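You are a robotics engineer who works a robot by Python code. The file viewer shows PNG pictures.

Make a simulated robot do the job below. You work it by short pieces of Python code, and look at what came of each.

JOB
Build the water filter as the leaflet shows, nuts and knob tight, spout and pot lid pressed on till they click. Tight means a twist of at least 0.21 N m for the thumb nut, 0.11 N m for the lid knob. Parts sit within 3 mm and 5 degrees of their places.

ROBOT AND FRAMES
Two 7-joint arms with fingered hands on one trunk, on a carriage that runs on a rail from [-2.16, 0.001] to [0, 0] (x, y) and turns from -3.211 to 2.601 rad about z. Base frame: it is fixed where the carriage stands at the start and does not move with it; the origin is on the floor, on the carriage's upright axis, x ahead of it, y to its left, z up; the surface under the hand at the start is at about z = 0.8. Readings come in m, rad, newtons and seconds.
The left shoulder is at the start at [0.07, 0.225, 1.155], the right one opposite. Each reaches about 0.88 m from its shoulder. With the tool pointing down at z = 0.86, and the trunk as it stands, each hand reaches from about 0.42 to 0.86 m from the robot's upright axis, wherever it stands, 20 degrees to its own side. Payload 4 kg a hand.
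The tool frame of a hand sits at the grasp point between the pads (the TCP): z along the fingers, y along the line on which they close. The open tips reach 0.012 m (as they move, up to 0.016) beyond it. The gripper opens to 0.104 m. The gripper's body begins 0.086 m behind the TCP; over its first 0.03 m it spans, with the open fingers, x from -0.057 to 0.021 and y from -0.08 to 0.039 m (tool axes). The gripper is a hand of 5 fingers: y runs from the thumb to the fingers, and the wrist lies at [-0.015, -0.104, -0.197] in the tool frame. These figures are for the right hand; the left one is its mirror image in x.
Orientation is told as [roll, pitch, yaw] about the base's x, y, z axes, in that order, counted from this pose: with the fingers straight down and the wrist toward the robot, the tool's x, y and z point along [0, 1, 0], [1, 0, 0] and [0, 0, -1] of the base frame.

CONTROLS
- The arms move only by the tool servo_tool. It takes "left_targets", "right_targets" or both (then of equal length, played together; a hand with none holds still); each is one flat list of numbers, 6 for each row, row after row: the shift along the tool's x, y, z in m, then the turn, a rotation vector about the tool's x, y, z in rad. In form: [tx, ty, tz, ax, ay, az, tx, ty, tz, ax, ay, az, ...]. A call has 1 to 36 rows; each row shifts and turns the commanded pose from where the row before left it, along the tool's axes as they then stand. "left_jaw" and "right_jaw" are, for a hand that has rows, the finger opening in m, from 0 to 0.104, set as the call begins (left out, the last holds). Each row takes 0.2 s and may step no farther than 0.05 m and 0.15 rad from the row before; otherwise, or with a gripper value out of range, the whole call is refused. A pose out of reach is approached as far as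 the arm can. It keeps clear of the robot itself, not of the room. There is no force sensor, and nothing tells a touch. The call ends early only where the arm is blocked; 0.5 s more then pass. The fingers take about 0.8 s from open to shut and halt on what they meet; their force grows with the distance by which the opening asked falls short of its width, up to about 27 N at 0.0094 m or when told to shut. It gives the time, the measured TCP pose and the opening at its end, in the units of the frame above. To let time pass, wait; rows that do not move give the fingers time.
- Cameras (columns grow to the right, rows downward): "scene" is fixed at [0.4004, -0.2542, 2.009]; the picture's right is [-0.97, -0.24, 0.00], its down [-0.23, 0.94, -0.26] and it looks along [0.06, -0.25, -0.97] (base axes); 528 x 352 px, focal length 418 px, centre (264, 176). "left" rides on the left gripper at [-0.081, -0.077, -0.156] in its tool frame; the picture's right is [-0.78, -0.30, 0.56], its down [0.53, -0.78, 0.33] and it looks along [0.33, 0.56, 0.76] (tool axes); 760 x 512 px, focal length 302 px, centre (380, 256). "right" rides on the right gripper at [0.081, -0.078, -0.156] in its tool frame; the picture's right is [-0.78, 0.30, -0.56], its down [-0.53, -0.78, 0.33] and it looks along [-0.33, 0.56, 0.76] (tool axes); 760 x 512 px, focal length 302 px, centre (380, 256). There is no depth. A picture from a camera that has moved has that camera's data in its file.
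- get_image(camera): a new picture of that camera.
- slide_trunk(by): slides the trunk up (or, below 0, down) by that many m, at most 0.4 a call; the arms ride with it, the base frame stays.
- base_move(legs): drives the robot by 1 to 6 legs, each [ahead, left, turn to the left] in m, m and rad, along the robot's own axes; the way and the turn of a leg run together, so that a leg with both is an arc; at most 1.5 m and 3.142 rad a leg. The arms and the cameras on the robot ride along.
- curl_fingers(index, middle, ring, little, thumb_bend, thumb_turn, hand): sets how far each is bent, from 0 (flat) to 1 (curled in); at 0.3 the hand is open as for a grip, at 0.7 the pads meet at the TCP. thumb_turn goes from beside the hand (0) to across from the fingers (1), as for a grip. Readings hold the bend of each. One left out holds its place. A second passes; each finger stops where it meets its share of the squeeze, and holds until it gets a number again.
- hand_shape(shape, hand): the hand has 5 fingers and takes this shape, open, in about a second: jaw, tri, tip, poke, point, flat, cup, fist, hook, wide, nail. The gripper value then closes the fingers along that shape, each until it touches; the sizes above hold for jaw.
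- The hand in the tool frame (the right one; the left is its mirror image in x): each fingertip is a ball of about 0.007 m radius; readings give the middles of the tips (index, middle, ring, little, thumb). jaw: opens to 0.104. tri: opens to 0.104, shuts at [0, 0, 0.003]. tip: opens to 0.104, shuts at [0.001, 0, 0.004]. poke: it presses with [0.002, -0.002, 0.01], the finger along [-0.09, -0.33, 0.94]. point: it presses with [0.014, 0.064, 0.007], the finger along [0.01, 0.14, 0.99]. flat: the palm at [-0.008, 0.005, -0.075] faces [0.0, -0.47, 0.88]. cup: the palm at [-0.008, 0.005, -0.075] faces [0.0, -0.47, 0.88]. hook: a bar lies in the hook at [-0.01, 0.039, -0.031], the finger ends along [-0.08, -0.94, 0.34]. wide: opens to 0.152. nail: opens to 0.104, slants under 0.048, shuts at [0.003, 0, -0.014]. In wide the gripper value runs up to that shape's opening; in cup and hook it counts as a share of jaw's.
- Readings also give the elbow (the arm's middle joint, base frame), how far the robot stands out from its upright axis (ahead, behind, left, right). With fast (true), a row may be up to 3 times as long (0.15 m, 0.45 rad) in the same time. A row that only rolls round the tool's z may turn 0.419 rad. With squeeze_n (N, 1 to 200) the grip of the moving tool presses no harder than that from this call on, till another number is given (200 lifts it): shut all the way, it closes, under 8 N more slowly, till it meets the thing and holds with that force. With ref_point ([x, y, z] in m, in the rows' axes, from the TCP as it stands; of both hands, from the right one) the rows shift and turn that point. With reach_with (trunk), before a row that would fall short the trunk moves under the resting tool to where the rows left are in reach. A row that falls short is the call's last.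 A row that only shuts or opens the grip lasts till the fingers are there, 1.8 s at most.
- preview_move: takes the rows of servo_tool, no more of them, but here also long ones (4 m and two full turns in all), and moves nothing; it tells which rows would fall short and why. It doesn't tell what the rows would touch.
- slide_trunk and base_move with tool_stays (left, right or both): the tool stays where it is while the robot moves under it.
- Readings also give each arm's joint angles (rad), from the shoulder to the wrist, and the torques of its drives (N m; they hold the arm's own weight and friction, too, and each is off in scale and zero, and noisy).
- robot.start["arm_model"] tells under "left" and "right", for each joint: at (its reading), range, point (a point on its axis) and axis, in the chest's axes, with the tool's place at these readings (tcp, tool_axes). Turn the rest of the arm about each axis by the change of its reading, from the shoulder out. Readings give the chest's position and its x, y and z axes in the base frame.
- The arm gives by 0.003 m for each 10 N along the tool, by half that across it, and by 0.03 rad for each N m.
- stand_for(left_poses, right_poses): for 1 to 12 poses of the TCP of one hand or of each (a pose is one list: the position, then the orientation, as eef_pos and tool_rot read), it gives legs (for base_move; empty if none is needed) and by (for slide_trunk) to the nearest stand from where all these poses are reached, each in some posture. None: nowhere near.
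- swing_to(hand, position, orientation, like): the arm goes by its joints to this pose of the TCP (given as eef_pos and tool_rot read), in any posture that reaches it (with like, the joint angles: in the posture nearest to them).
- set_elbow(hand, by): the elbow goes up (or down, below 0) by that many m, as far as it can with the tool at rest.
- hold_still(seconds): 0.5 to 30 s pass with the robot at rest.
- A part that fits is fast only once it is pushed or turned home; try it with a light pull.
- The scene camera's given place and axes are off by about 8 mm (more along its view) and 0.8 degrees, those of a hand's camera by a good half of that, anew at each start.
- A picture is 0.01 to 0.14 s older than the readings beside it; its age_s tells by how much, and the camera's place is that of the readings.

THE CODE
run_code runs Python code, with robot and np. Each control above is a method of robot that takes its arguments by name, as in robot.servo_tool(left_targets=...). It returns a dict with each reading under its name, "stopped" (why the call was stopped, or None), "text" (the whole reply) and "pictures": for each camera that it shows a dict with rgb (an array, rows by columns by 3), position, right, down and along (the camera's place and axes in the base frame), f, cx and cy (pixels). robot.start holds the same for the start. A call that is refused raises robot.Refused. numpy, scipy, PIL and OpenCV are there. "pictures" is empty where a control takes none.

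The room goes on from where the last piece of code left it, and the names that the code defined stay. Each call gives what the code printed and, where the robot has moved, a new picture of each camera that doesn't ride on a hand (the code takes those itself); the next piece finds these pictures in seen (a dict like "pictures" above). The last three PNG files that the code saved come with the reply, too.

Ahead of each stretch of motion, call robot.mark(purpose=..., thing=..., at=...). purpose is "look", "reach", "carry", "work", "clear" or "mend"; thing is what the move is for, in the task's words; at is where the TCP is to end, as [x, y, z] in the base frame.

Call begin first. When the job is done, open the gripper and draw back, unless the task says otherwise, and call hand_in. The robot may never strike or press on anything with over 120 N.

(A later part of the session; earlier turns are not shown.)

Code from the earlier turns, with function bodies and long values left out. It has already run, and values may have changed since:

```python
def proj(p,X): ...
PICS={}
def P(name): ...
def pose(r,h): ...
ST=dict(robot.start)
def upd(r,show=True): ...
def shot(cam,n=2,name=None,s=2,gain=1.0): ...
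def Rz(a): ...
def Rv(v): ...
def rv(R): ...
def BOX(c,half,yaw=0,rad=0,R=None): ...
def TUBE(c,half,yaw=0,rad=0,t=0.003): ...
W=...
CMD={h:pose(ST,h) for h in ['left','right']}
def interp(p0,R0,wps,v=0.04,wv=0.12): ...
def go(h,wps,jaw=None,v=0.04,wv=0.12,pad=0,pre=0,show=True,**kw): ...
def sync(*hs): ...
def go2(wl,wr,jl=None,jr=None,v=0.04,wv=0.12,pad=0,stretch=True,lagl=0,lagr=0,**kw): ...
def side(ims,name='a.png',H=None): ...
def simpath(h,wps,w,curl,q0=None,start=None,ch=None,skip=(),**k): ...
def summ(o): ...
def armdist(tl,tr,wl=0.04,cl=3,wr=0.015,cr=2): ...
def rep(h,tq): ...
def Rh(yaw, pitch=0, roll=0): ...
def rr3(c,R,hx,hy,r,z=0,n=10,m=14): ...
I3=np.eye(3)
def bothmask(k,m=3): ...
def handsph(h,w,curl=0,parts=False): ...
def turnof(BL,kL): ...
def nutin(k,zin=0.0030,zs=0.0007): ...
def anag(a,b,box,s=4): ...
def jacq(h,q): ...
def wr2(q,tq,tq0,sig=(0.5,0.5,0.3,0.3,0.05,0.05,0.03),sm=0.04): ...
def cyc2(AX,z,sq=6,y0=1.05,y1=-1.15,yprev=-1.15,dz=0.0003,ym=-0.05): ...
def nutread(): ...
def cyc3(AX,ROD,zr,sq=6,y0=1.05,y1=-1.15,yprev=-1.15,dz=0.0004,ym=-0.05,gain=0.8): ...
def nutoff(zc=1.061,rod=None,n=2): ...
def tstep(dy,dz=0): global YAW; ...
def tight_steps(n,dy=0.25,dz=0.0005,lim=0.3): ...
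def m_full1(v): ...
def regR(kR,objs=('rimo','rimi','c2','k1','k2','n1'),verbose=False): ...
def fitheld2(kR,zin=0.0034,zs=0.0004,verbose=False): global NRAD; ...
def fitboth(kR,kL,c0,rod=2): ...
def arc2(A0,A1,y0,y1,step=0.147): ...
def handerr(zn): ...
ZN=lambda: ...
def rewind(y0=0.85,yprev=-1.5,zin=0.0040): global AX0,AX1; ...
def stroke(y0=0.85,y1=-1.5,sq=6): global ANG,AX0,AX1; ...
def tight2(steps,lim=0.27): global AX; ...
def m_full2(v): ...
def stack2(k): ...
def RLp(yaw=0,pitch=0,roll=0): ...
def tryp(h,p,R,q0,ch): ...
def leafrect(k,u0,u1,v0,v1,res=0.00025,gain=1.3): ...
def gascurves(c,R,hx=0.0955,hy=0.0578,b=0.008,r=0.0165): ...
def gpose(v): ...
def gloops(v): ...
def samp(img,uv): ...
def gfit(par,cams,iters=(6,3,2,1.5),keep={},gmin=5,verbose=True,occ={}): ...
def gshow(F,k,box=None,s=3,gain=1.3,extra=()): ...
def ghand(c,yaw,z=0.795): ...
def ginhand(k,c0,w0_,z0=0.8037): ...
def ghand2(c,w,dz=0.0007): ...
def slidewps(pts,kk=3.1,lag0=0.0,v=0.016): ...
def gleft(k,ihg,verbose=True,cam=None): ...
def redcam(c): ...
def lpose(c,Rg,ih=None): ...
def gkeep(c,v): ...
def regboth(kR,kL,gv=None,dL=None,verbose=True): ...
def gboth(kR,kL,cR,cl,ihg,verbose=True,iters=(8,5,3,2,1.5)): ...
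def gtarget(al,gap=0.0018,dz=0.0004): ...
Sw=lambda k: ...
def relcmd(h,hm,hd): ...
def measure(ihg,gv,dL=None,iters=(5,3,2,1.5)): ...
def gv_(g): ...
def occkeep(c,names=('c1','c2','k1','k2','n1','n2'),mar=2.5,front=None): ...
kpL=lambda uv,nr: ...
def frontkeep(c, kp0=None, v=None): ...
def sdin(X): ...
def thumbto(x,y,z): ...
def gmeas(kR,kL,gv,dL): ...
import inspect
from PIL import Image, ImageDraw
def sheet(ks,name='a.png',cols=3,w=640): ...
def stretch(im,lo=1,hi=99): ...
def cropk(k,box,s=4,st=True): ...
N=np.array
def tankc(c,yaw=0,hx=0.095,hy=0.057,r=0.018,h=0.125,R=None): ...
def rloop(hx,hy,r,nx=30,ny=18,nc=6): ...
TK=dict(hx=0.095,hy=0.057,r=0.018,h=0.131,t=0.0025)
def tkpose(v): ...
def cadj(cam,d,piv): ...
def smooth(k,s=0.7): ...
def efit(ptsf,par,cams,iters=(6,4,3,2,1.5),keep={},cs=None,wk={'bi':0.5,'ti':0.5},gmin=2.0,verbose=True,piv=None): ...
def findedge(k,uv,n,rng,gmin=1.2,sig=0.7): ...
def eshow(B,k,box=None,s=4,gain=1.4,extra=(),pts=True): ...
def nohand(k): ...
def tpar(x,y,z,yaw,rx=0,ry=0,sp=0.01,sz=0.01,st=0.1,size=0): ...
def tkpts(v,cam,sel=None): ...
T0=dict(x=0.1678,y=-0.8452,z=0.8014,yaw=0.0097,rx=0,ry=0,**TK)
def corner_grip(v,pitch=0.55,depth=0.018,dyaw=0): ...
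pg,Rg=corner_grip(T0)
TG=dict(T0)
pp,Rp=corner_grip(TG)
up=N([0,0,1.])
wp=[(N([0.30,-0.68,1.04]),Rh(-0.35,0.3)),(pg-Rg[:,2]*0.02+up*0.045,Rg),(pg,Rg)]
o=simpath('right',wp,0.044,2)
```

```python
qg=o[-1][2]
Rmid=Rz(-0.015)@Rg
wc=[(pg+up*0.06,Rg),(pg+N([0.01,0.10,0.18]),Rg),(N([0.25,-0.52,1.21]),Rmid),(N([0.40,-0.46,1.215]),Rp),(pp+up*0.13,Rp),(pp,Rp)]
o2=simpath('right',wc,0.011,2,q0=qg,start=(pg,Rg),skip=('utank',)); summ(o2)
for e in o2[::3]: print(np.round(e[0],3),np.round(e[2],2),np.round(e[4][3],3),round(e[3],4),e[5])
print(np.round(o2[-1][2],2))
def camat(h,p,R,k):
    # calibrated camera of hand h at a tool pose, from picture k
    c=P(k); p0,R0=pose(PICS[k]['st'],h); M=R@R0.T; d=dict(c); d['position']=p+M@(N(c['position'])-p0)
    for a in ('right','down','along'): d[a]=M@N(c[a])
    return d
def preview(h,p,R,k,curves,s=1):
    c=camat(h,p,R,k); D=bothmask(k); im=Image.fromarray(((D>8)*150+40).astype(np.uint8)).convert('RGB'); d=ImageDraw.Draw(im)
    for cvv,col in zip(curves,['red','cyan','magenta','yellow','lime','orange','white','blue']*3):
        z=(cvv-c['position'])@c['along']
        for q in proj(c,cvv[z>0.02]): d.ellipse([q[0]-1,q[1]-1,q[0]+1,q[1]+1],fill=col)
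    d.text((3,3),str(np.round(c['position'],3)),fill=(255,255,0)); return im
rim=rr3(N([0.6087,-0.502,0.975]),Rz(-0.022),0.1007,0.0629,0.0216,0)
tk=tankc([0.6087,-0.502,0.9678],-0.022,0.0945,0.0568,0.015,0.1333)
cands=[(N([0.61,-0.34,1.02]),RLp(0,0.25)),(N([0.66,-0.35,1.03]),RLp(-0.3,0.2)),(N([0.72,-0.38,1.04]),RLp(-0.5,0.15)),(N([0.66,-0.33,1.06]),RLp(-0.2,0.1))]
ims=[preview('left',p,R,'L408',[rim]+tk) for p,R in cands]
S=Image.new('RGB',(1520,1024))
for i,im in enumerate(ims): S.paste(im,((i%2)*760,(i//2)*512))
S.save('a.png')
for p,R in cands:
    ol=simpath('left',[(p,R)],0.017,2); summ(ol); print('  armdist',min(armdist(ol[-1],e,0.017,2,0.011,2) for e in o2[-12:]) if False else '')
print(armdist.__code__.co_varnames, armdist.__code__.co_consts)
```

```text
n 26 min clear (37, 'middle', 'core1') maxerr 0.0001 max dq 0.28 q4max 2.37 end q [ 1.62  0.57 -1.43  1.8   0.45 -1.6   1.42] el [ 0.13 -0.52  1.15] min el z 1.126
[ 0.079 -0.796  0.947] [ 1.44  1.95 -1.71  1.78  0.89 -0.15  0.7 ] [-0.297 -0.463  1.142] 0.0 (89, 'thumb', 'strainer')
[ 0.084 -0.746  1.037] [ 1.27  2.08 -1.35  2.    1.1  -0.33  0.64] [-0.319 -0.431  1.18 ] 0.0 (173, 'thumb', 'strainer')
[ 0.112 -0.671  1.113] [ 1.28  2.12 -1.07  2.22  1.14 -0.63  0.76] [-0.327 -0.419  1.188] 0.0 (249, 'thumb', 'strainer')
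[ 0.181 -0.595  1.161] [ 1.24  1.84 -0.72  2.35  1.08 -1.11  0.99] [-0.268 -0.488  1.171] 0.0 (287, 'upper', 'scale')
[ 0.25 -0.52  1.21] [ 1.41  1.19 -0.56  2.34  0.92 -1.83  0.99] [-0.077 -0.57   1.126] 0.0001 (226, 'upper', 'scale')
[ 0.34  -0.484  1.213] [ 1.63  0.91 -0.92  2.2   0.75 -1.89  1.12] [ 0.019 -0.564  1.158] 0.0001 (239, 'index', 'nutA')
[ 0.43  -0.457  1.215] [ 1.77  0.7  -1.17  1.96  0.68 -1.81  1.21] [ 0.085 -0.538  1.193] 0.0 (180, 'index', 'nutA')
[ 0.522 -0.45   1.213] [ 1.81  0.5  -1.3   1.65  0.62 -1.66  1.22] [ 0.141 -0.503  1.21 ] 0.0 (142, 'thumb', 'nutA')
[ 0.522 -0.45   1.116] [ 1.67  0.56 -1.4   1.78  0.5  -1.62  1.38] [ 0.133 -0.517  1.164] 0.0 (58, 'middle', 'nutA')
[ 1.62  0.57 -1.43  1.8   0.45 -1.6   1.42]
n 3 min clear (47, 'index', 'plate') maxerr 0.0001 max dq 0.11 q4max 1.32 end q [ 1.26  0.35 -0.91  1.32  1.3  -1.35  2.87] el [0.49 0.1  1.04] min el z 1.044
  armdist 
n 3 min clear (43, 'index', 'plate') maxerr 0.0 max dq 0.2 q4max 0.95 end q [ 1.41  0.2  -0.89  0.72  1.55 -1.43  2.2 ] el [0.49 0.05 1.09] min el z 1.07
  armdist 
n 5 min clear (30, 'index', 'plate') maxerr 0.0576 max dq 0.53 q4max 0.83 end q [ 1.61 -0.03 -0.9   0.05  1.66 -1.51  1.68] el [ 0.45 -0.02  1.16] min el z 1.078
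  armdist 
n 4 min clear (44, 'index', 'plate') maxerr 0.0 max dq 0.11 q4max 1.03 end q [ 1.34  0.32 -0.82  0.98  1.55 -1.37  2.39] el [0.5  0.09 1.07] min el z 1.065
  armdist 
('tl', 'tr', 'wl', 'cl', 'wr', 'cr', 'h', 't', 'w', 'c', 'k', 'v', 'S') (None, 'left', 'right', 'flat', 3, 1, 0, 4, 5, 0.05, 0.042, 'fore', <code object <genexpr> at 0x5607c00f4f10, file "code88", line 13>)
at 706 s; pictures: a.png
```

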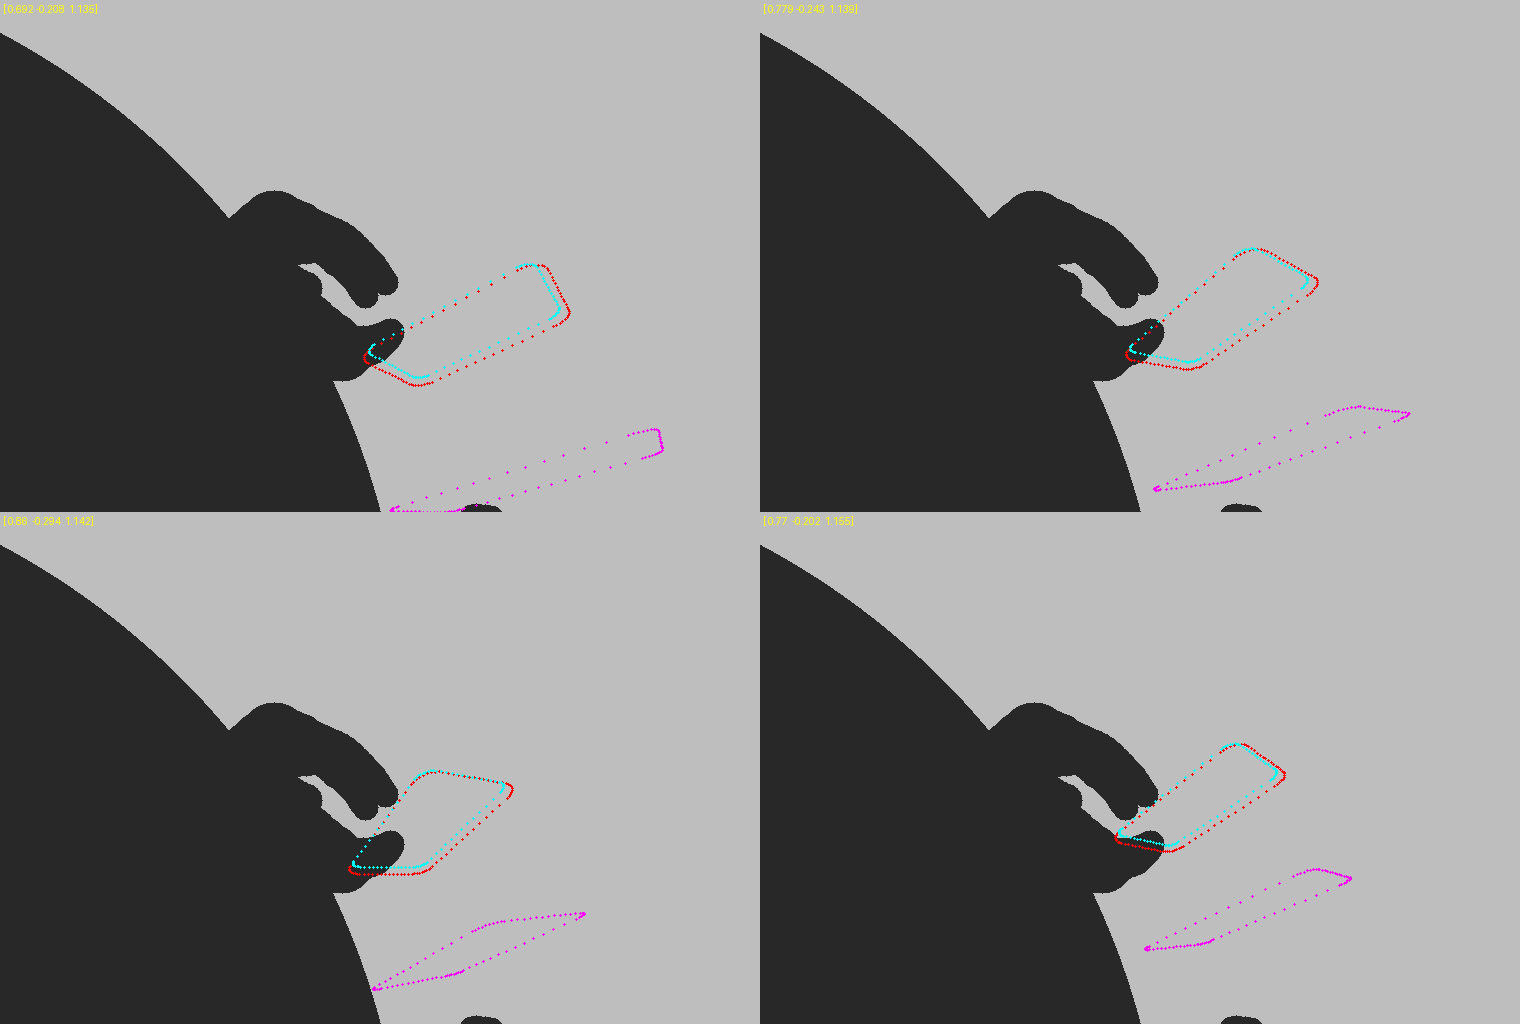

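```python
robot.mark(purpose='reach',thing='upper tank',at=[round(float(x),3) for x in pg])
upd(robot.hand_shape(shape='tri',hand='right'),False)
sync('right')
pL,RL=N([0.655,-0.345,1.04]),RLp(-0.27,0.18)
pre=pg-Rg[:,2]*0.015+up*0.04
wl=[(N([0.615,-0.375,1.0]),RLp(-0.08,0.3),0.02),(pL,RL,0.02)]
wr=[(N([0.30,-0.68,1.04]),Rh(-0.35,0.28)),(pre+N([0.03,0.02,0.02]),Rh(-0.72,0.52)),(pre,Rg,0.025)]
summ(simpath('right',wr,0.044,2)); summ(simpath('left',wl,0.017,2))
r=go2(wl,wr,None,0.044,pad=1,stretch=False)
rep('right') if len(inspect.signature(rep).parameters) else None
kR=shot('right',3,name='r.png',s=2); kL=shot('left',3,name='l.png',s=2)
```

```text
n 14 min clear (26, 'thumb', 'utank') maxerr 0.0 max dq 0.19 q4max 1.87 end q [ 1.31  1.98 -1.57  1.81  1.01 -0.15  0.64] el [-0.3  -0.46  1.16] min el z 1.112
n 7 min clear (34, 'thumb', 'plate') maxerr 0.0 max dq 0.11 q4max 1.09 end q [ 1.38  0.23 -0.83  0.84  1.51 -1.43  2.28] el [0.49 0.06 1.08] min el z 1.059
left t 710.8 pos [ 0.6572 -0.3451  1.0401] err mm [ 2.2 -0.1  0.1] rot err [-0.001  0.003 -0.005] w 0.0173 
  q [1.393, 0.243, -0.887, 0.824, 1.564, -1.412, 2.274] el [0.4904, 0.0637, 1.0866]
right t 710.8 pos [ 0.0742 -0.7893  0.9655] err mm [ 0.4  1.1 -4. ] rot err [ 0.002 -0.005  0.003] w 0.0433 
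  q [1.358, 1.983, -1.613, 1.81, 0.99, -0.148, 0.641] el [-0.3011, -0.4581, 1.1575]
Traceback (most recent call last):
  File "code379", line 11, in <module>
    rep('right') if len(inspect.signature(rep).parameters) else None
    ~~~^^^^^^^^^
TypeError: rep() missing 1 required positional argument: 'tq'
at 711 s; pictures: scene
```

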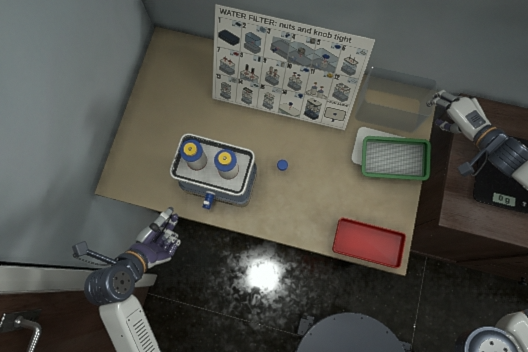

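```python
kR=shot('right',3,name='r.png',s=2); kL=shot('left',3,name='l.png',s=2); kS=shot('scene',3)
print(pose(ST,'right')[0],ST['chest position'])
par=tpar(T0['x'],T0['y'],T0['z'],T0['yaw'],sp=0.005,sz=0.003,st=0.01)
B1=efit(tkpts,par,{kR:P(kR)},keep={kR:nohand(kR)},iters=(8,6,4,3,2,1.5))
eshow(B1,kR,s=4).save('a.png')
```

```text
pic R409
pic L410
pic S411
[ 0.0742 -0.7893  0.9655] [-0.0007, 0.0005, 1.1335]
x=0.1690(0.1) y=-0.8462(0.2) z=0.8005(0.2) yaw=0.0119(2.3) rx=-0.0108(1.5) ry=-0.0052(2.3)
{'R409': (225, 0.21)}
at 711 s; pictures: r.png, l.png, a.png
```

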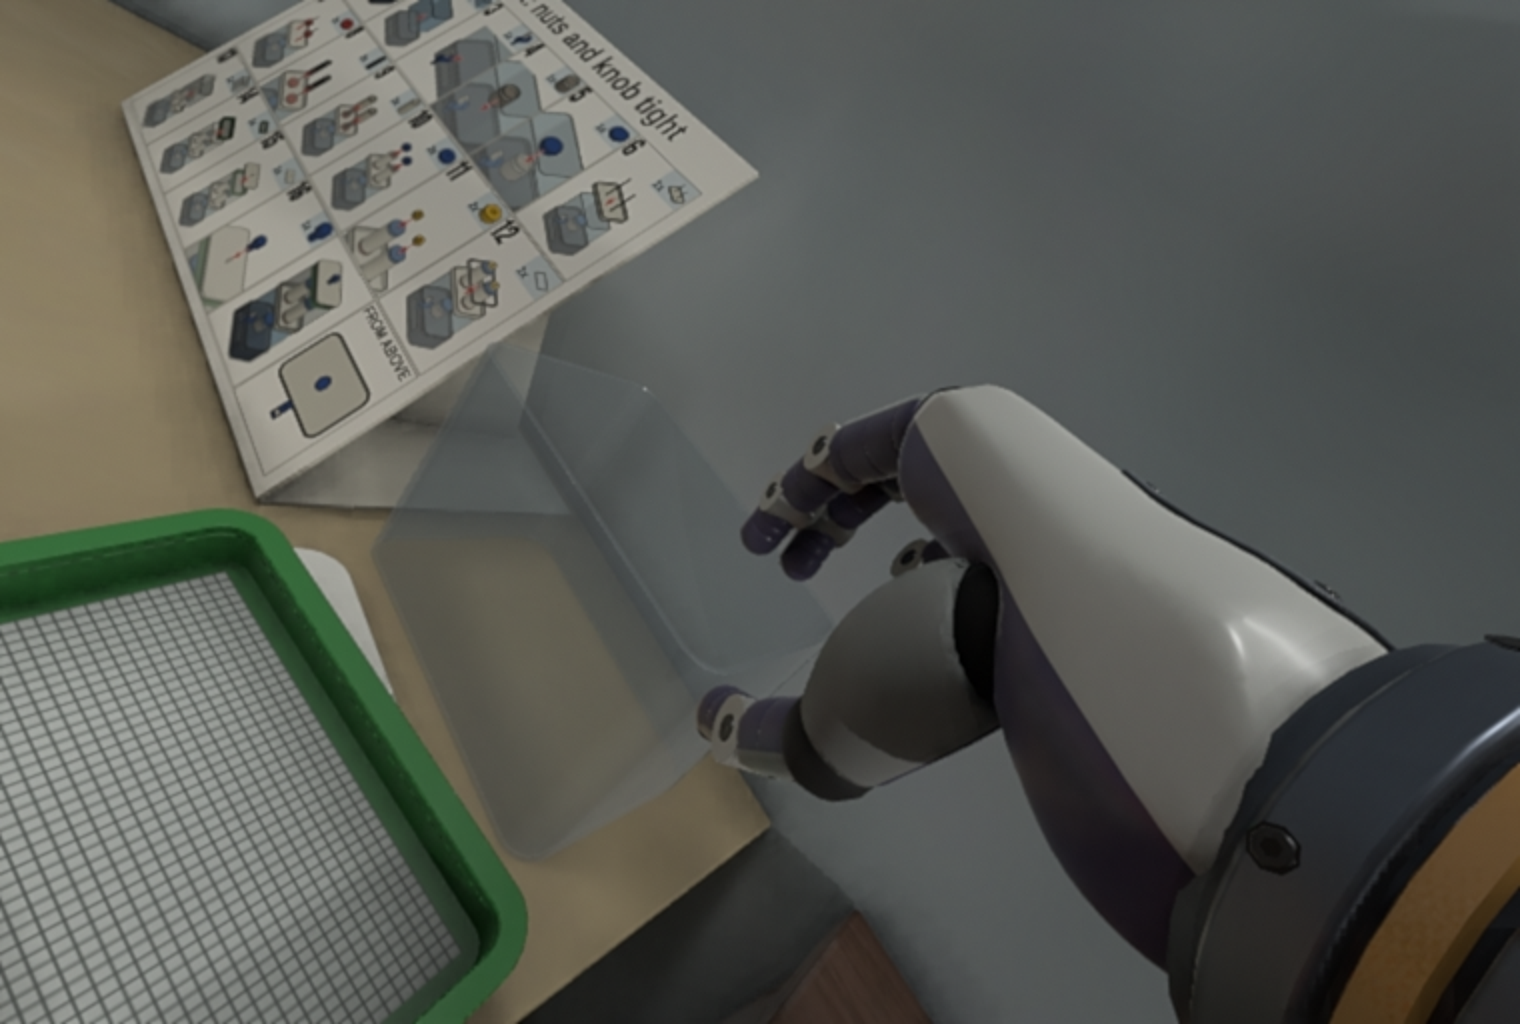

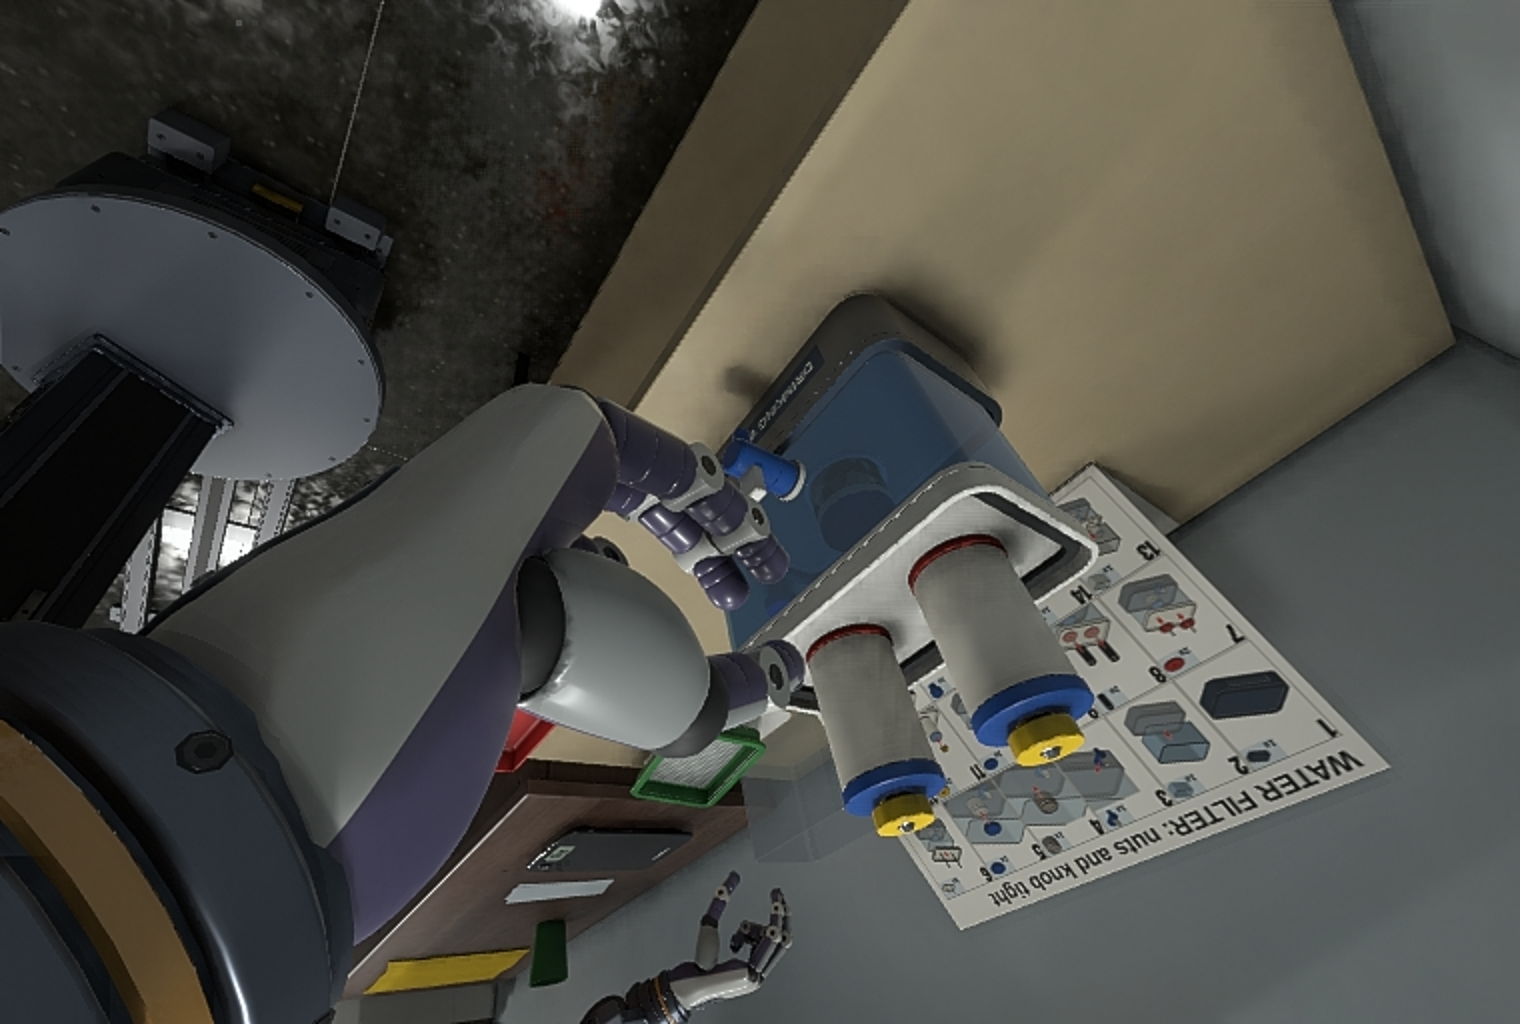

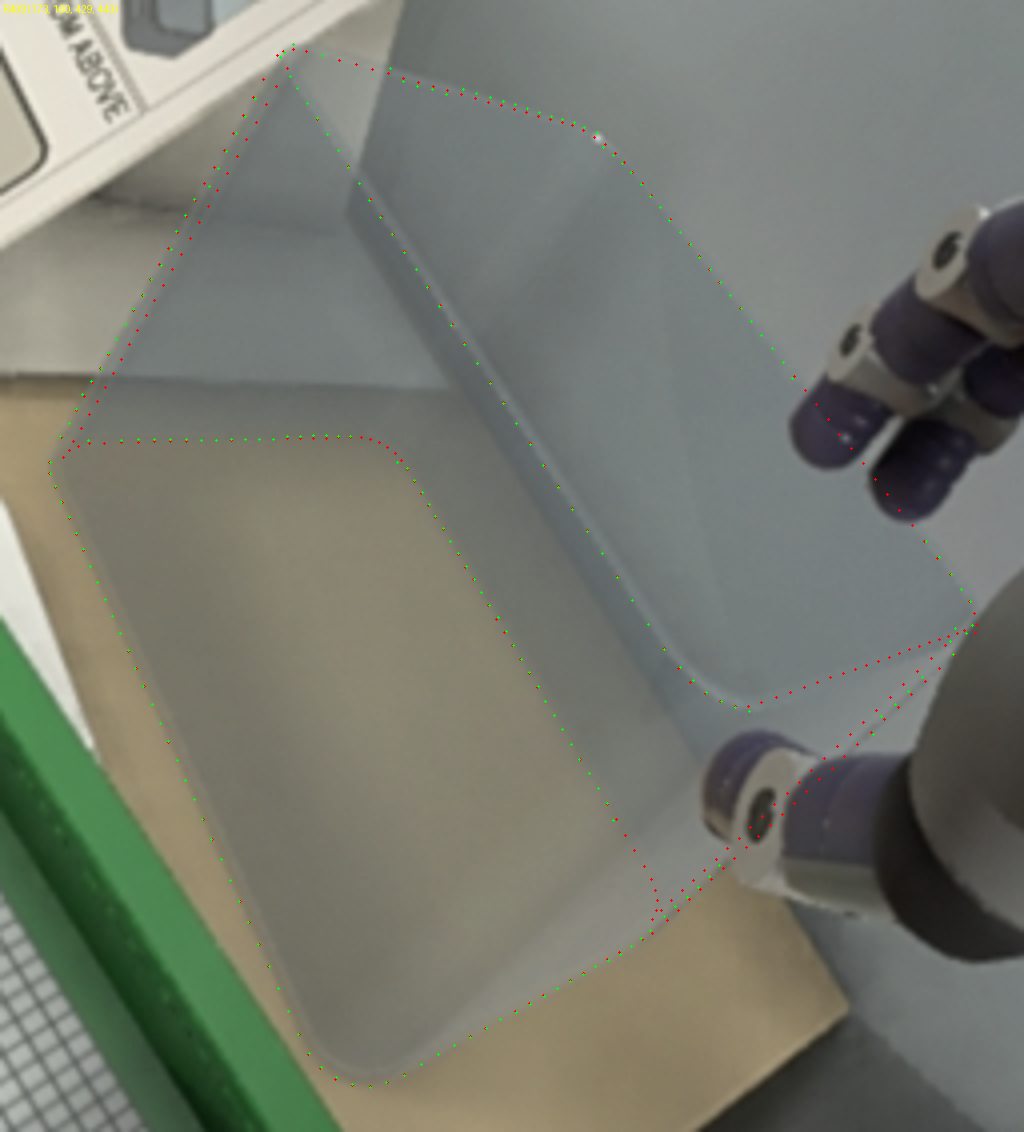

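```python
pg1,_=corner_grip(B1['v']); print(pg1,pg)
sync('right')
tqU=N(ST['right_joint torques'])
r=go('right',[(pg1+up*0.02-Rg[:,2]*0.004,Rg,0.02),(pg1,Rg,0.012)],pad=1)
print(ST['chest position'])
kR=shot('right',2)
B2=efit(tkpts,tpar(*[B1['v'][n] for n in ('x','y','z','yaw')],sp=0.005,sz=0.003,st=0.01),{kR:P(kR)},keep={kR:nohand(kR)},iters=(5,4,3,2,1.5))
def tipsin(v,h='right',st=None):
    st=st or ST; p,R=pose(st,h); c,Rt=tkpose(v); ft=N(st[h+'_fingertips']).reshape(5,3)[[0,1,4]]
    return ((ft@R.T+p)-c)@Rt
print(np.round(tipsin(B2['v']),4), corner_grip(B2['v'])[0]-pose(ST,'right')[0])
eshow(B2,kR,s=3.5).save('a.png')
```

```text
[ 0.0799 -0.7958  0.9148] [ 0.0794 -0.7959  0.9167]
right t 712.1 pos [ 0.0798 -0.7974  0.9164] err mm [-0.1 -1.6  1.6] rot err [-0.002  0.004  0.001] w 0.0433 
  q [1.653, 1.941, -1.932, 1.747, 0.77, -0.136, 0.749] el [-0.2962, -0.4637, 1.1172] chest z 1.1335 
  tq [1.72, -0.61, 7.32, 1.24, 0.06, 0.92, 0.0]
[-0.001, 0.0006, 1.1335]
pic R412
x=0.1673(0.1) y=-0.8460(0.2) z=0.8020(0.1) yaw=0.0141(2.9) rx=-0.0105(1.5) ry=-0.0072(2.0)
{'R412': (189, 0.2)}
[[-0.0597  0.0354  0.1264]
 [-0.0728  0.0232  0.1267]
 [-0.1024  0.0652  0.0978]] [-0.002   0.0016 -0.0003]
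at 712 s; pictures: scene, a.png
```

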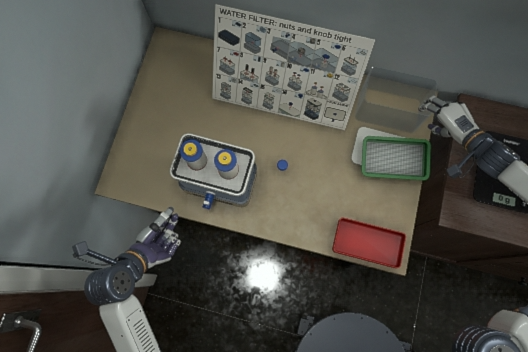

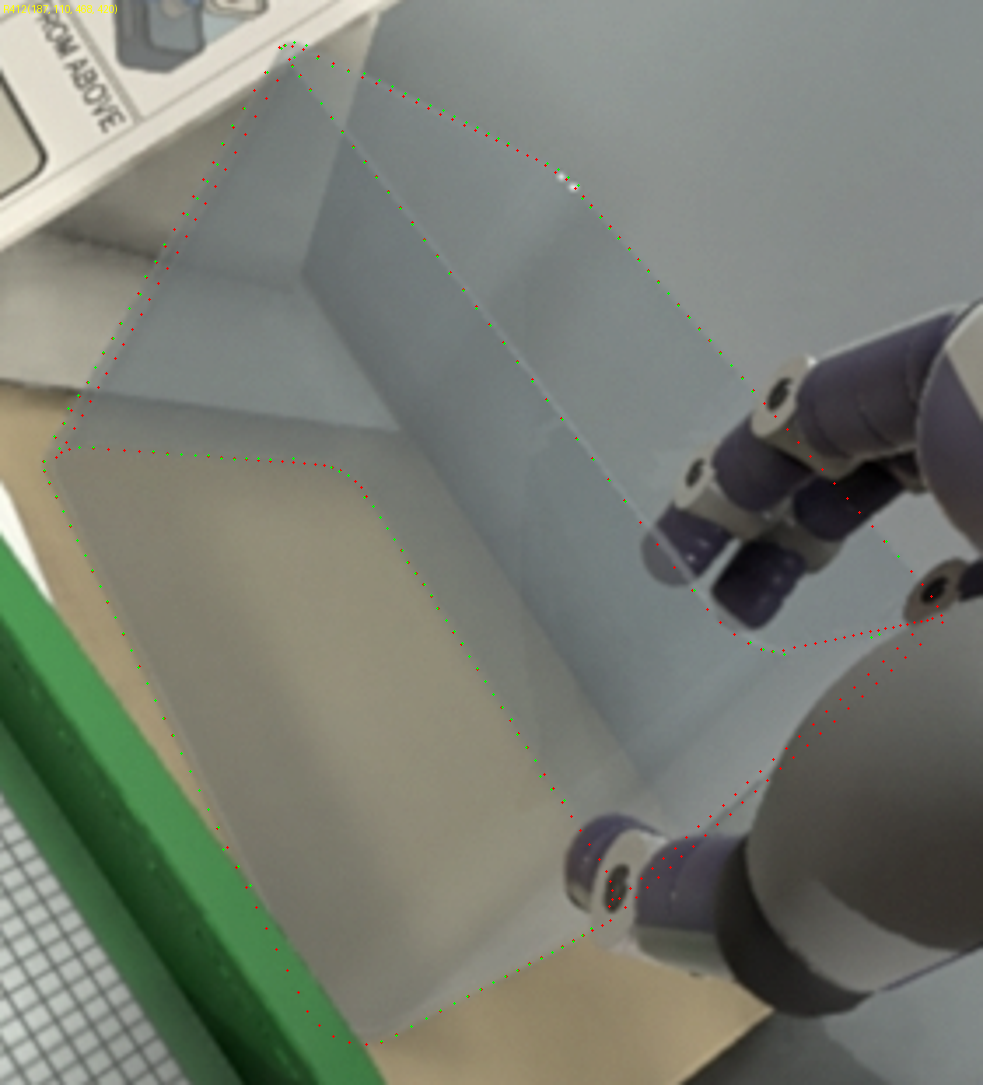

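```python
p,R=CMD['right']
r=go('right',[(p+N([-0.0015,0.0015,-0.0005]),R)],jaw=0.0,pad=6,squeeze_n=21)
print(np.round(N(ST['right_fingertips']).reshape(5,3)[[0,1,4]],3))
kR=shot('right',2)
B3=efit(tkpts,tpar(*[B2['v'][n] for n in ('x','y','z','yaw')],sp=0.005,sz=0.003,st=0.05),{kR:P(kR)},keep={kR:nohand(kR)},iters=(6,4,3,2,1.5))
print(np.round(tipsin(B3['v']),4))
w=ST['right_gripper_width']
if 0.006<w<0.02 and abs(B3['v']['yaw'])<0.08:
    robot.mark(purpose='carry',thing='upper tank',at=[round(float(x),3) for x in pp])
    p,R=CMD['right']
    r=go('right',[(p+up*0.012,R,0.006),(p+up*0.03,R,0.01)],pad=2)
    print(np.round(N(ST['right_fingertips']).reshape(5,3)[[0,1,4]],3))
    kR=shot('right',2)
    v=B3['v']
    B4=efit(tkpts,tpar(v['x'],v['y'],v['z']+0.028,v['yaw'],v['rx'],v['ry'],sp=0.01,sz=0.01,st=0.1),{kR:P(kR)},keep={kR:nohand(kR)},iters=(12,9,6,4,3,2,1.5))
    print(np.round(tipsin(B4['v']),4))
    eshow(B4,kR,s=3.5).save('a.png')
else: eshow(B3,kR,s=3.5).save('a.png')
```

```text
right t 713.9 pos [ 0.0776 -0.7955  0.9135] err mm [-0.8 -1.2 -0.8] rot err [-0.001  0.005  0.001] w 0.011 
  q [1.651, 1.946, -1.93, 1.754, 0.768, -0.14, 0.747] el [-0.2961, -0.4648, 1.1177] chest z 1.1335 
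  tq [1.78, -0.86, 7.44, 0.93, -0.01, 1.03, 0.04]
[[ 0.009  0.014  0.004]
 [-0.008  0.013  0.002]
 [ 0.    -0.01   0.003]]
pic R413
x=0.1664(0.1) y=-0.8442(0.2) z=0.8019(0.1) yaw=0.0084(3.3) rx=-0.0103(1.5) ry=-0.0046(2.4)
{'R413': (177, 0.14)}
[[-0.071   0.0448  0.1161]
 [-0.0852  0.0338  0.117 ]
 [-0.0926  0.0534  0.1052]]
right t 715.5 pos [ 0.0786 -0.7948  0.945 ] err mm [ 0.2 -0.5  0.7] rot err [ 0.     0.003 -0.   ] w 0.01 
  q [1.464, 1.953, -1.73, 1.78, 0.885, -0.15, 0.7] el [-0.296, -0.4631, 1.1414] chest z 1.1335 
  tq [3.5, 2.18, 8.11, 0.31, -0.14, 1.43, 0.16]
[[ 0.007  0.012  0.003]
 [-0.01   0.012  0.004]
 [-0.001 -0.008  0.002]]
pic R414
x=0.1585(0.1) y=-0.8498(0.2) z=0.8285(0.2) yaw=0.0042(2.3) rx=-0.0388(2.6) ry=0.0614(2.1)
{'R414': (216, 0.21)}
[[-0.074   0.0472  0.1178]
 [-0.0853  0.0351  0.116 ]
 [-0.0913  0.0548  0.1077]]
at 715 s; pictures: scene, a.png
```

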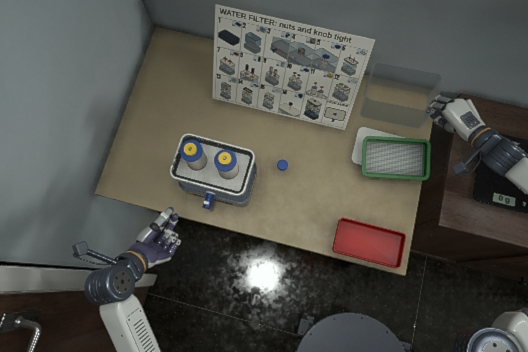

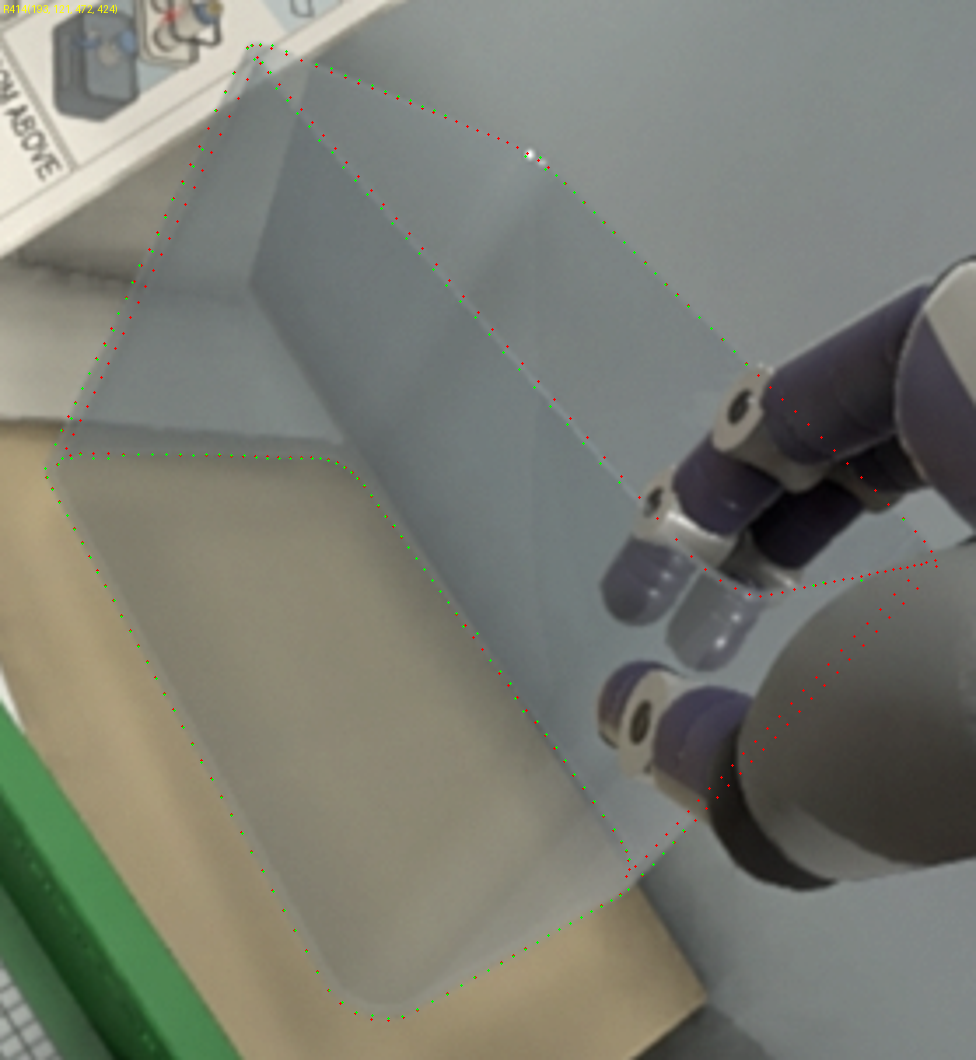

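```python
def tkin(v,k,h='right'):
    p,R=pose(PICS[k]['st'],h); c,Rt=tkpose(v); return R.T@(c-p), R.T@Rt
def vfrom(c,Rt):
    yaw=np.arctan2(Rt[1,0]-Rt[0,1],Rt[0,0]+Rt[1,1]); r=rv(Rz(-yaw)@Rt); return dict(x=c[0],y=c[1],z=c[2],yaw=yaw,rx=r[0],ry=r[1],**TK)
def tkpred(inh,h='right',ps=None):
    p,R=ps or pose(ST,h); return vfrom(p+R@inh[0],R@inh[1])
def tkfit(k,inh,iters=(8,6,4,3,2,1.5),keep=None,cam=None,**kw):
    v=tkpred(inh,ps=pose(PICS[k]['st'],'right')); nh=nohand(k)
    kf=nh if keep is None else (lambda X,uv,K: nh(X,uv,K)&keep(X,uv,K))
    B=efit(tkpts,tpar(v['x'],v['y'],v['z'],v['yaw'],v['rx'],v['ry'],sp=0.01,sz=0.01,st=0.1),{k:cam or P(k)},keep={k:kf},iters=iters,**kw)
    return B,tkin(B['v'],k)
IN3=tkin(B3['v'],'R413'); IN4=tkin(B4['v'],'R414')
k=shot('right',2); print(PICS[k]['st']['time_s'], robot.get_image(camera='right').get('time_s'))
B5,IN5=tkfit(k,IN4)
for I_ in (IN4,IN5): print(np.round(rv(I_[1]@IN3[1].T),4))
```

```text
pic R415
715.5 None
x=0.1586(0.1) y=-0.8504(0.2) z=0.8280(0.2) yaw=0.0071(2.3) rx=-0.0454(1.8) ry=0.0580(2.1)
{'R415': (209, 0.24)}
[ 0.0277 -0.0608 -0.0334]
[ 0.0206 -0.0613 -0.0371]
at 715 s; pictures: none, as the robot has not moved
```

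```python
BIAS=Rv(N([-0.0104,-0.0055,0]))   # tilt that the right camera reads for a level tank at this hand pose
pB,RB=pose(PICS['R413']['st'],'right'); BIAS_h=RB.T@BIAS@RB
def debias(inh):
    # turn the measured in-hand pose about the camera-near rim point by the bias
    return inh[0]+ (BIAS_h.T-I3)@(inh[0]-(inh[0]+inh[1]@N([0,0,0.07]))), BIAS_h.T@inh[1]
def hand_for(c,yaw,inh,tilt=(0,0)):
    Rt=Rz(yaw)@Rv(N([tilt[0],tilt[1],0.])); R=Rt@inh[1].T; return N(c)-R@inh[0],R
INd=debias(IN5)
cs_=[([0.162,-0.848,0.85],0.005,0.012),([0.168,-0.835,0.90],0.005,0.025),([0.178,-0.79,0.97],0.0,0.03),([0.188,-0.77,0.995],0.0,0.02)]
wps=[]
for i,(c,y,v_) in enumerate(cs_):
    f=[0.6,0.2,0,0][i]; p,R=hand_for(c,y,INd,(-0.035*f,0.063*f)); wps.append((p,R,v_))
o=simpath('right',wps,0.011,2,skip=('utank',)); summ(o)
tqH=N(ST['right_joint torques'])
r=go('right',wps,pad=1)
print(np.round(N(ST['right_fingertips']).reshape(5,3)[[0,1,4]],3))
k=shot('right',2)
B6,IN6=tkfit(k,IN5)
print(np.round(rv(IN6[1]@IN3[1].T),4)); print(np.round(tipsin(B6['v']),4))
eshow(B6,k,s=3.5).save('a.png')
```

```text
n 10 min clear (96, 'thumb', 'strainer') maxerr 0.0 max dq 0.09 q4max 2.05 end q [ 1.17  2.12 -1.09  2.05  1.27 -0.44  0.66] el [-0.32 -0.42  1.21] min el z 1.149
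right t 718.2 pos [ 0.1013 -0.718   1.109 ] err mm [-0.2  0.6  0.4] rot err [ 0.003 -0.002 -0.001] w 0.009 
  q [1.173, 2.122, -1.091, 2.054, 1.271, -0.449, 0.66] el [-0.3192, -0.4215, 1.2075] chest z 1.134 
  tq [1.52, 6.87, 7.83, -1.9, -0.25, 1.76, 0.04]
[[ 0.007  0.012  0.003]
 [-0.007  0.011  0.003]
 [ 0.001 -0.009  0.002]]
pic R416
x=0.1851(0.3) y=-0.7737(0.3) z=0.9938(0.3) yaw=0.0239(3.4) rx=-0.0320(2.7) ry=-0.0077(2.9)
{'R416': (116, 0.48)}
[ 0.0037 -0.0619 -0.0689]
[[-0.069   0.0498  0.1218]
 [-0.0796  0.0409  0.1199]
 [-0.085   0.06    0.1117]]
at 718 s; pictures: scene, a.png
```

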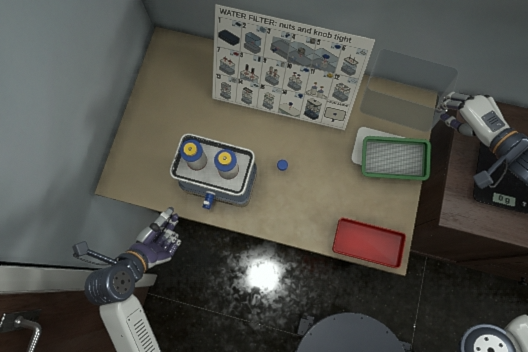

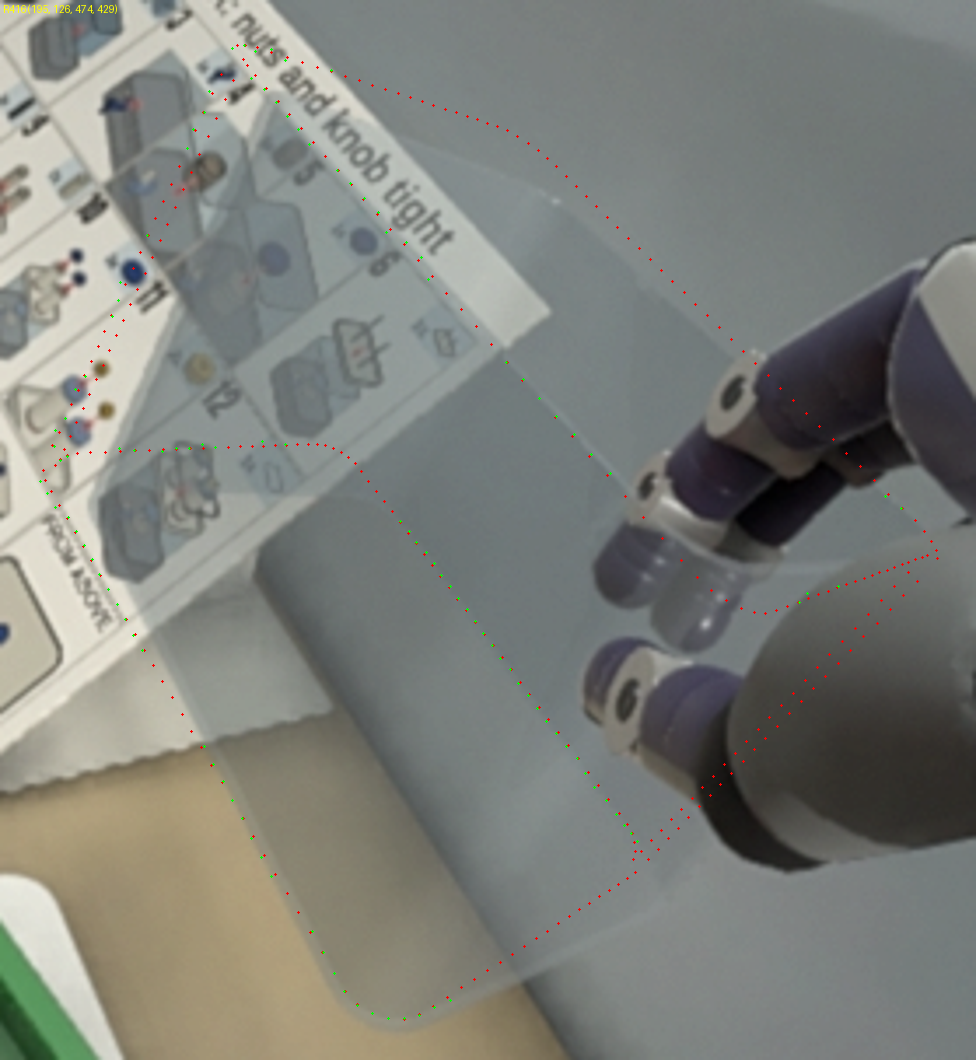

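```python
kR=k; kS=shot('scene',3); kL=shot('left',2)
def gradmaps(k):
    im=smooth(k,0.9); gy,gx=np.gradient(im,axis=(0,1)); return gx,gy
def escore(k,cam,v,keepf,ptsf=None,cap=4.):
    X,T,K,_=(ptsf or tkpts)(v,cam); uv=proj(cam,X); d=proj(cam,X+1e-4*T)-uv; d/=np.linalg.norm(d,axis=1)[:,None]+1e-12
    if k not in _gm: _gm[k]=gradmaps(k)
    gx,gy=_gm[k]; Hh,Ww=gx.shape[:2]; m=(uv[:,0]>2)&(uv[:,0]<Ww-3)&(uv[:,1]>2)&(uv[:,1]<Hh-3)&(K!='x')&(K!='w')&keepf(X,uv,K)
    u=uv[m,0].astype(int); w=uv[m,1].astype(int); a=gx[w,u]; b=gy[w,u]; dd=d[m]
    gn=np.linalg.norm(-dd[:,1:2]*a+dd[:,0:1]*b,axis=1); gt=np.linalg.norm(dd[:,0:1]*a+dd[:,1:2]*b,axis=1)
    return np.minimum(np.maximum(gn-1.5*gt,0),cap).sum()
_gm={}
def tksearch(ks,inh,span=0.25,n=2500,seed=0,cams=None,top=4):
    rng=np.random.default_rng(seed); p,R=pose(PICS[ks[0]]['st'],'right'); kf={k:nohand(k) for k in ks}; cams=cams or {k:P(k) for k in ks}
    def vv(x):
        M=Rv(x[:3]); return vfrom(p+R@(M@inh[0]+x[3:]),R@M@inh[1])
    sc=lambda x: sum(escore(k,cams[k],vv(x),kf[k]) for k in ks)
    X=np.c_[rng.uniform(-span,span,(n,3)),rng.normal(0,0.001,(n,3))]; s=N([sc(x) for x in X]); out=[]
    for i in np.argsort(-s)[:top*3]:
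        x,b=X[i],s[i]
        for sg in (0.02,0.01,0.005):
            for _ in range(60):
                y=x+np.r_[rng.normal(0,sg,3),rng.normal(0,sg*0.05,3)]; t=sc(y)
                if t>b: x,b=y,t
        out.append((b,x))
    out.sort(key=lambda a:-a[0])
    for b,x in out[:top]: print(round(b),np.round(x,3))
    return vv(out[0][1])
v=tksearch([kR,kS],IN5,span=0.2)
B6=efit(tkpts,tpar(v['x'],v['y'],v['z'],v['yaw'],v['rx'],v['ry']),{kR:P(kR),kS:P(kS)},keep={kR:nohand(kR),kS:nohand(kS)},cs={kS:(0.002,0.003)},iters=(3,2,1.5))
IN6=tkin(B6['v'],kR); print(np.round(rv(IN6[1]@IN3[1].T),4)); print(np.round(tipsin(B6['v']),4))
side([eshow(B6,kR,s=3.5),eshow(B6,kS,s=8)],'a.png',H=900)
```

```text
pic S417
pic L418
1344 [ 0.046 -0.117  0.056  0.003  0.002  0.001]
1332 [ 0.035 -0.111  0.051  0.002  0.001  0.002]
1312 [ 0.037 -0.114  0.057  0.002  0.     0.001]
1309 [ 0.036 -0.1    0.045  0.001  0.     0.002]
x=0.1763(0.2) y=-0.7789(0.2) z=0.9889(0.2) yaw=-0.0953(2.1) rx=-0.0245(2.4) ry=0.0643(2.1)
{'R416': (195, 0.42), 'S417': (232, 0.23)}
S417 [0.001  0.0013 0.0014 0.0044 0.0014 0.0006]
[ 0.0589 -0.1633  0.011 ]
[[-0.0754  0.048   0.1211]
 [-0.0847  0.0379  0.1186]
 [-0.0917  0.0562  0.1097]]
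at 718 s; pictures: a.png
```

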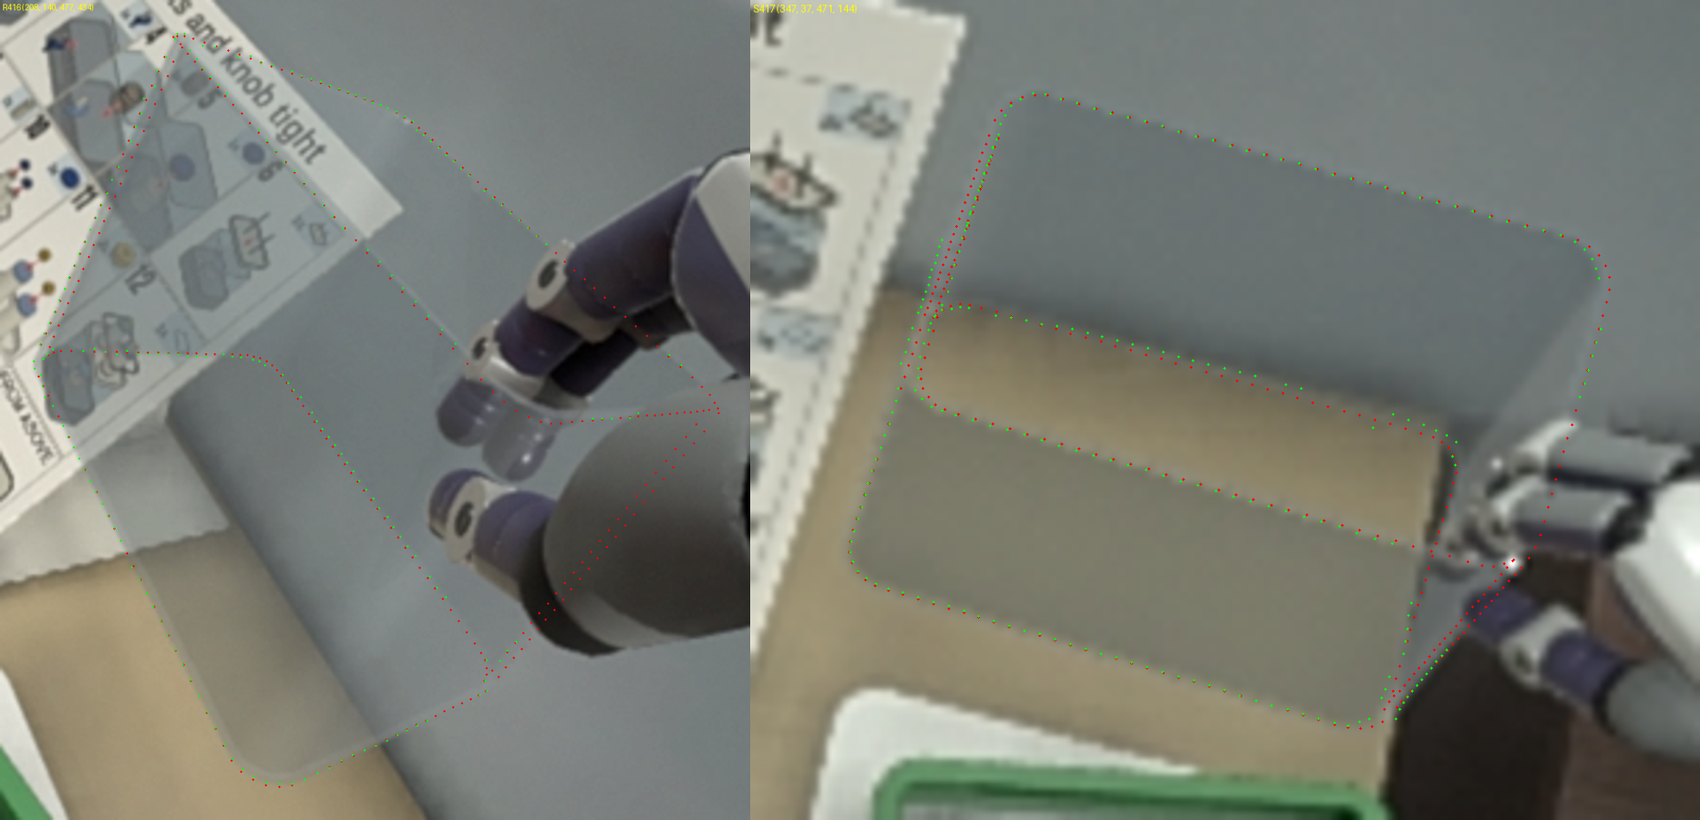

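```python
k2=shot('right',3)
B7,IN7=tkfit(k2,IN6,iters=(4,3,2,1.5))
B6r,IN6r=tkfit(kR,IN6,iters=(4,3,2,1.5))
for nm,I_ in [('3',IN3),('4',IN4),('5',IN5),('6',IN6r),('7',IN7)]:
    print(nm,np.round(rv(I_[1]@IN3[1].T),4),'TCP in tank',np.round(-I_[1].T@I_[0],4))
side([cropk(q,(350,235,450,335),6) for q in ('R413','R414',k2)],'a.png',H=600)
for q in ['L36','L38','L40','L42','L44','L46','L48','L50','L52','L54','L56','L58']: print(q,PICS[q]['st']['time_s'],end='; ')
```

```text
pic R419
x=0.1763(0.2) y=-0.7784(0.2) z=0.9890(0.2) yaw=-0.0953(2.2) rx=-0.0157(2.1) ry=0.0649(1.9)
{'R419': (173, 0.3)}
x=0.1762(0.2) y=-0.7784(0.2) z=0.9891(0.2) yaw=-0.0953(2.1) rx=-0.0164(2.0) ry=0.0650(1.9)
{'R416': (183, 0.3)}
3 [0. 0. 0.] TCP in tank [-0.0878  0.0483  0.1125]
4 [ 0.0277 -0.0608 -0.0334] TCP in tank [-0.0867  0.0508  0.1135]
5 [ 0.0206 -0.0613 -0.0371] TCP in tank [-0.0863  0.0509  0.1146]
6 [ 0.0649 -0.1588  0.0141] TCP in tank [-0.088   0.0511  0.1153]
7 [ 0.0653 -0.1582  0.0145] TCP in tank [-0.088   0.0512  0.1153]
L36 69.9; L38 72.5; L40 74.8; L42 76.3; L44 89.1; L46 91.4; L48 92.8; L50 94.2; L52 95.8; L54 97.5; L56 99.4; L58 100.9;
at 718 s; pictures: a.png
```

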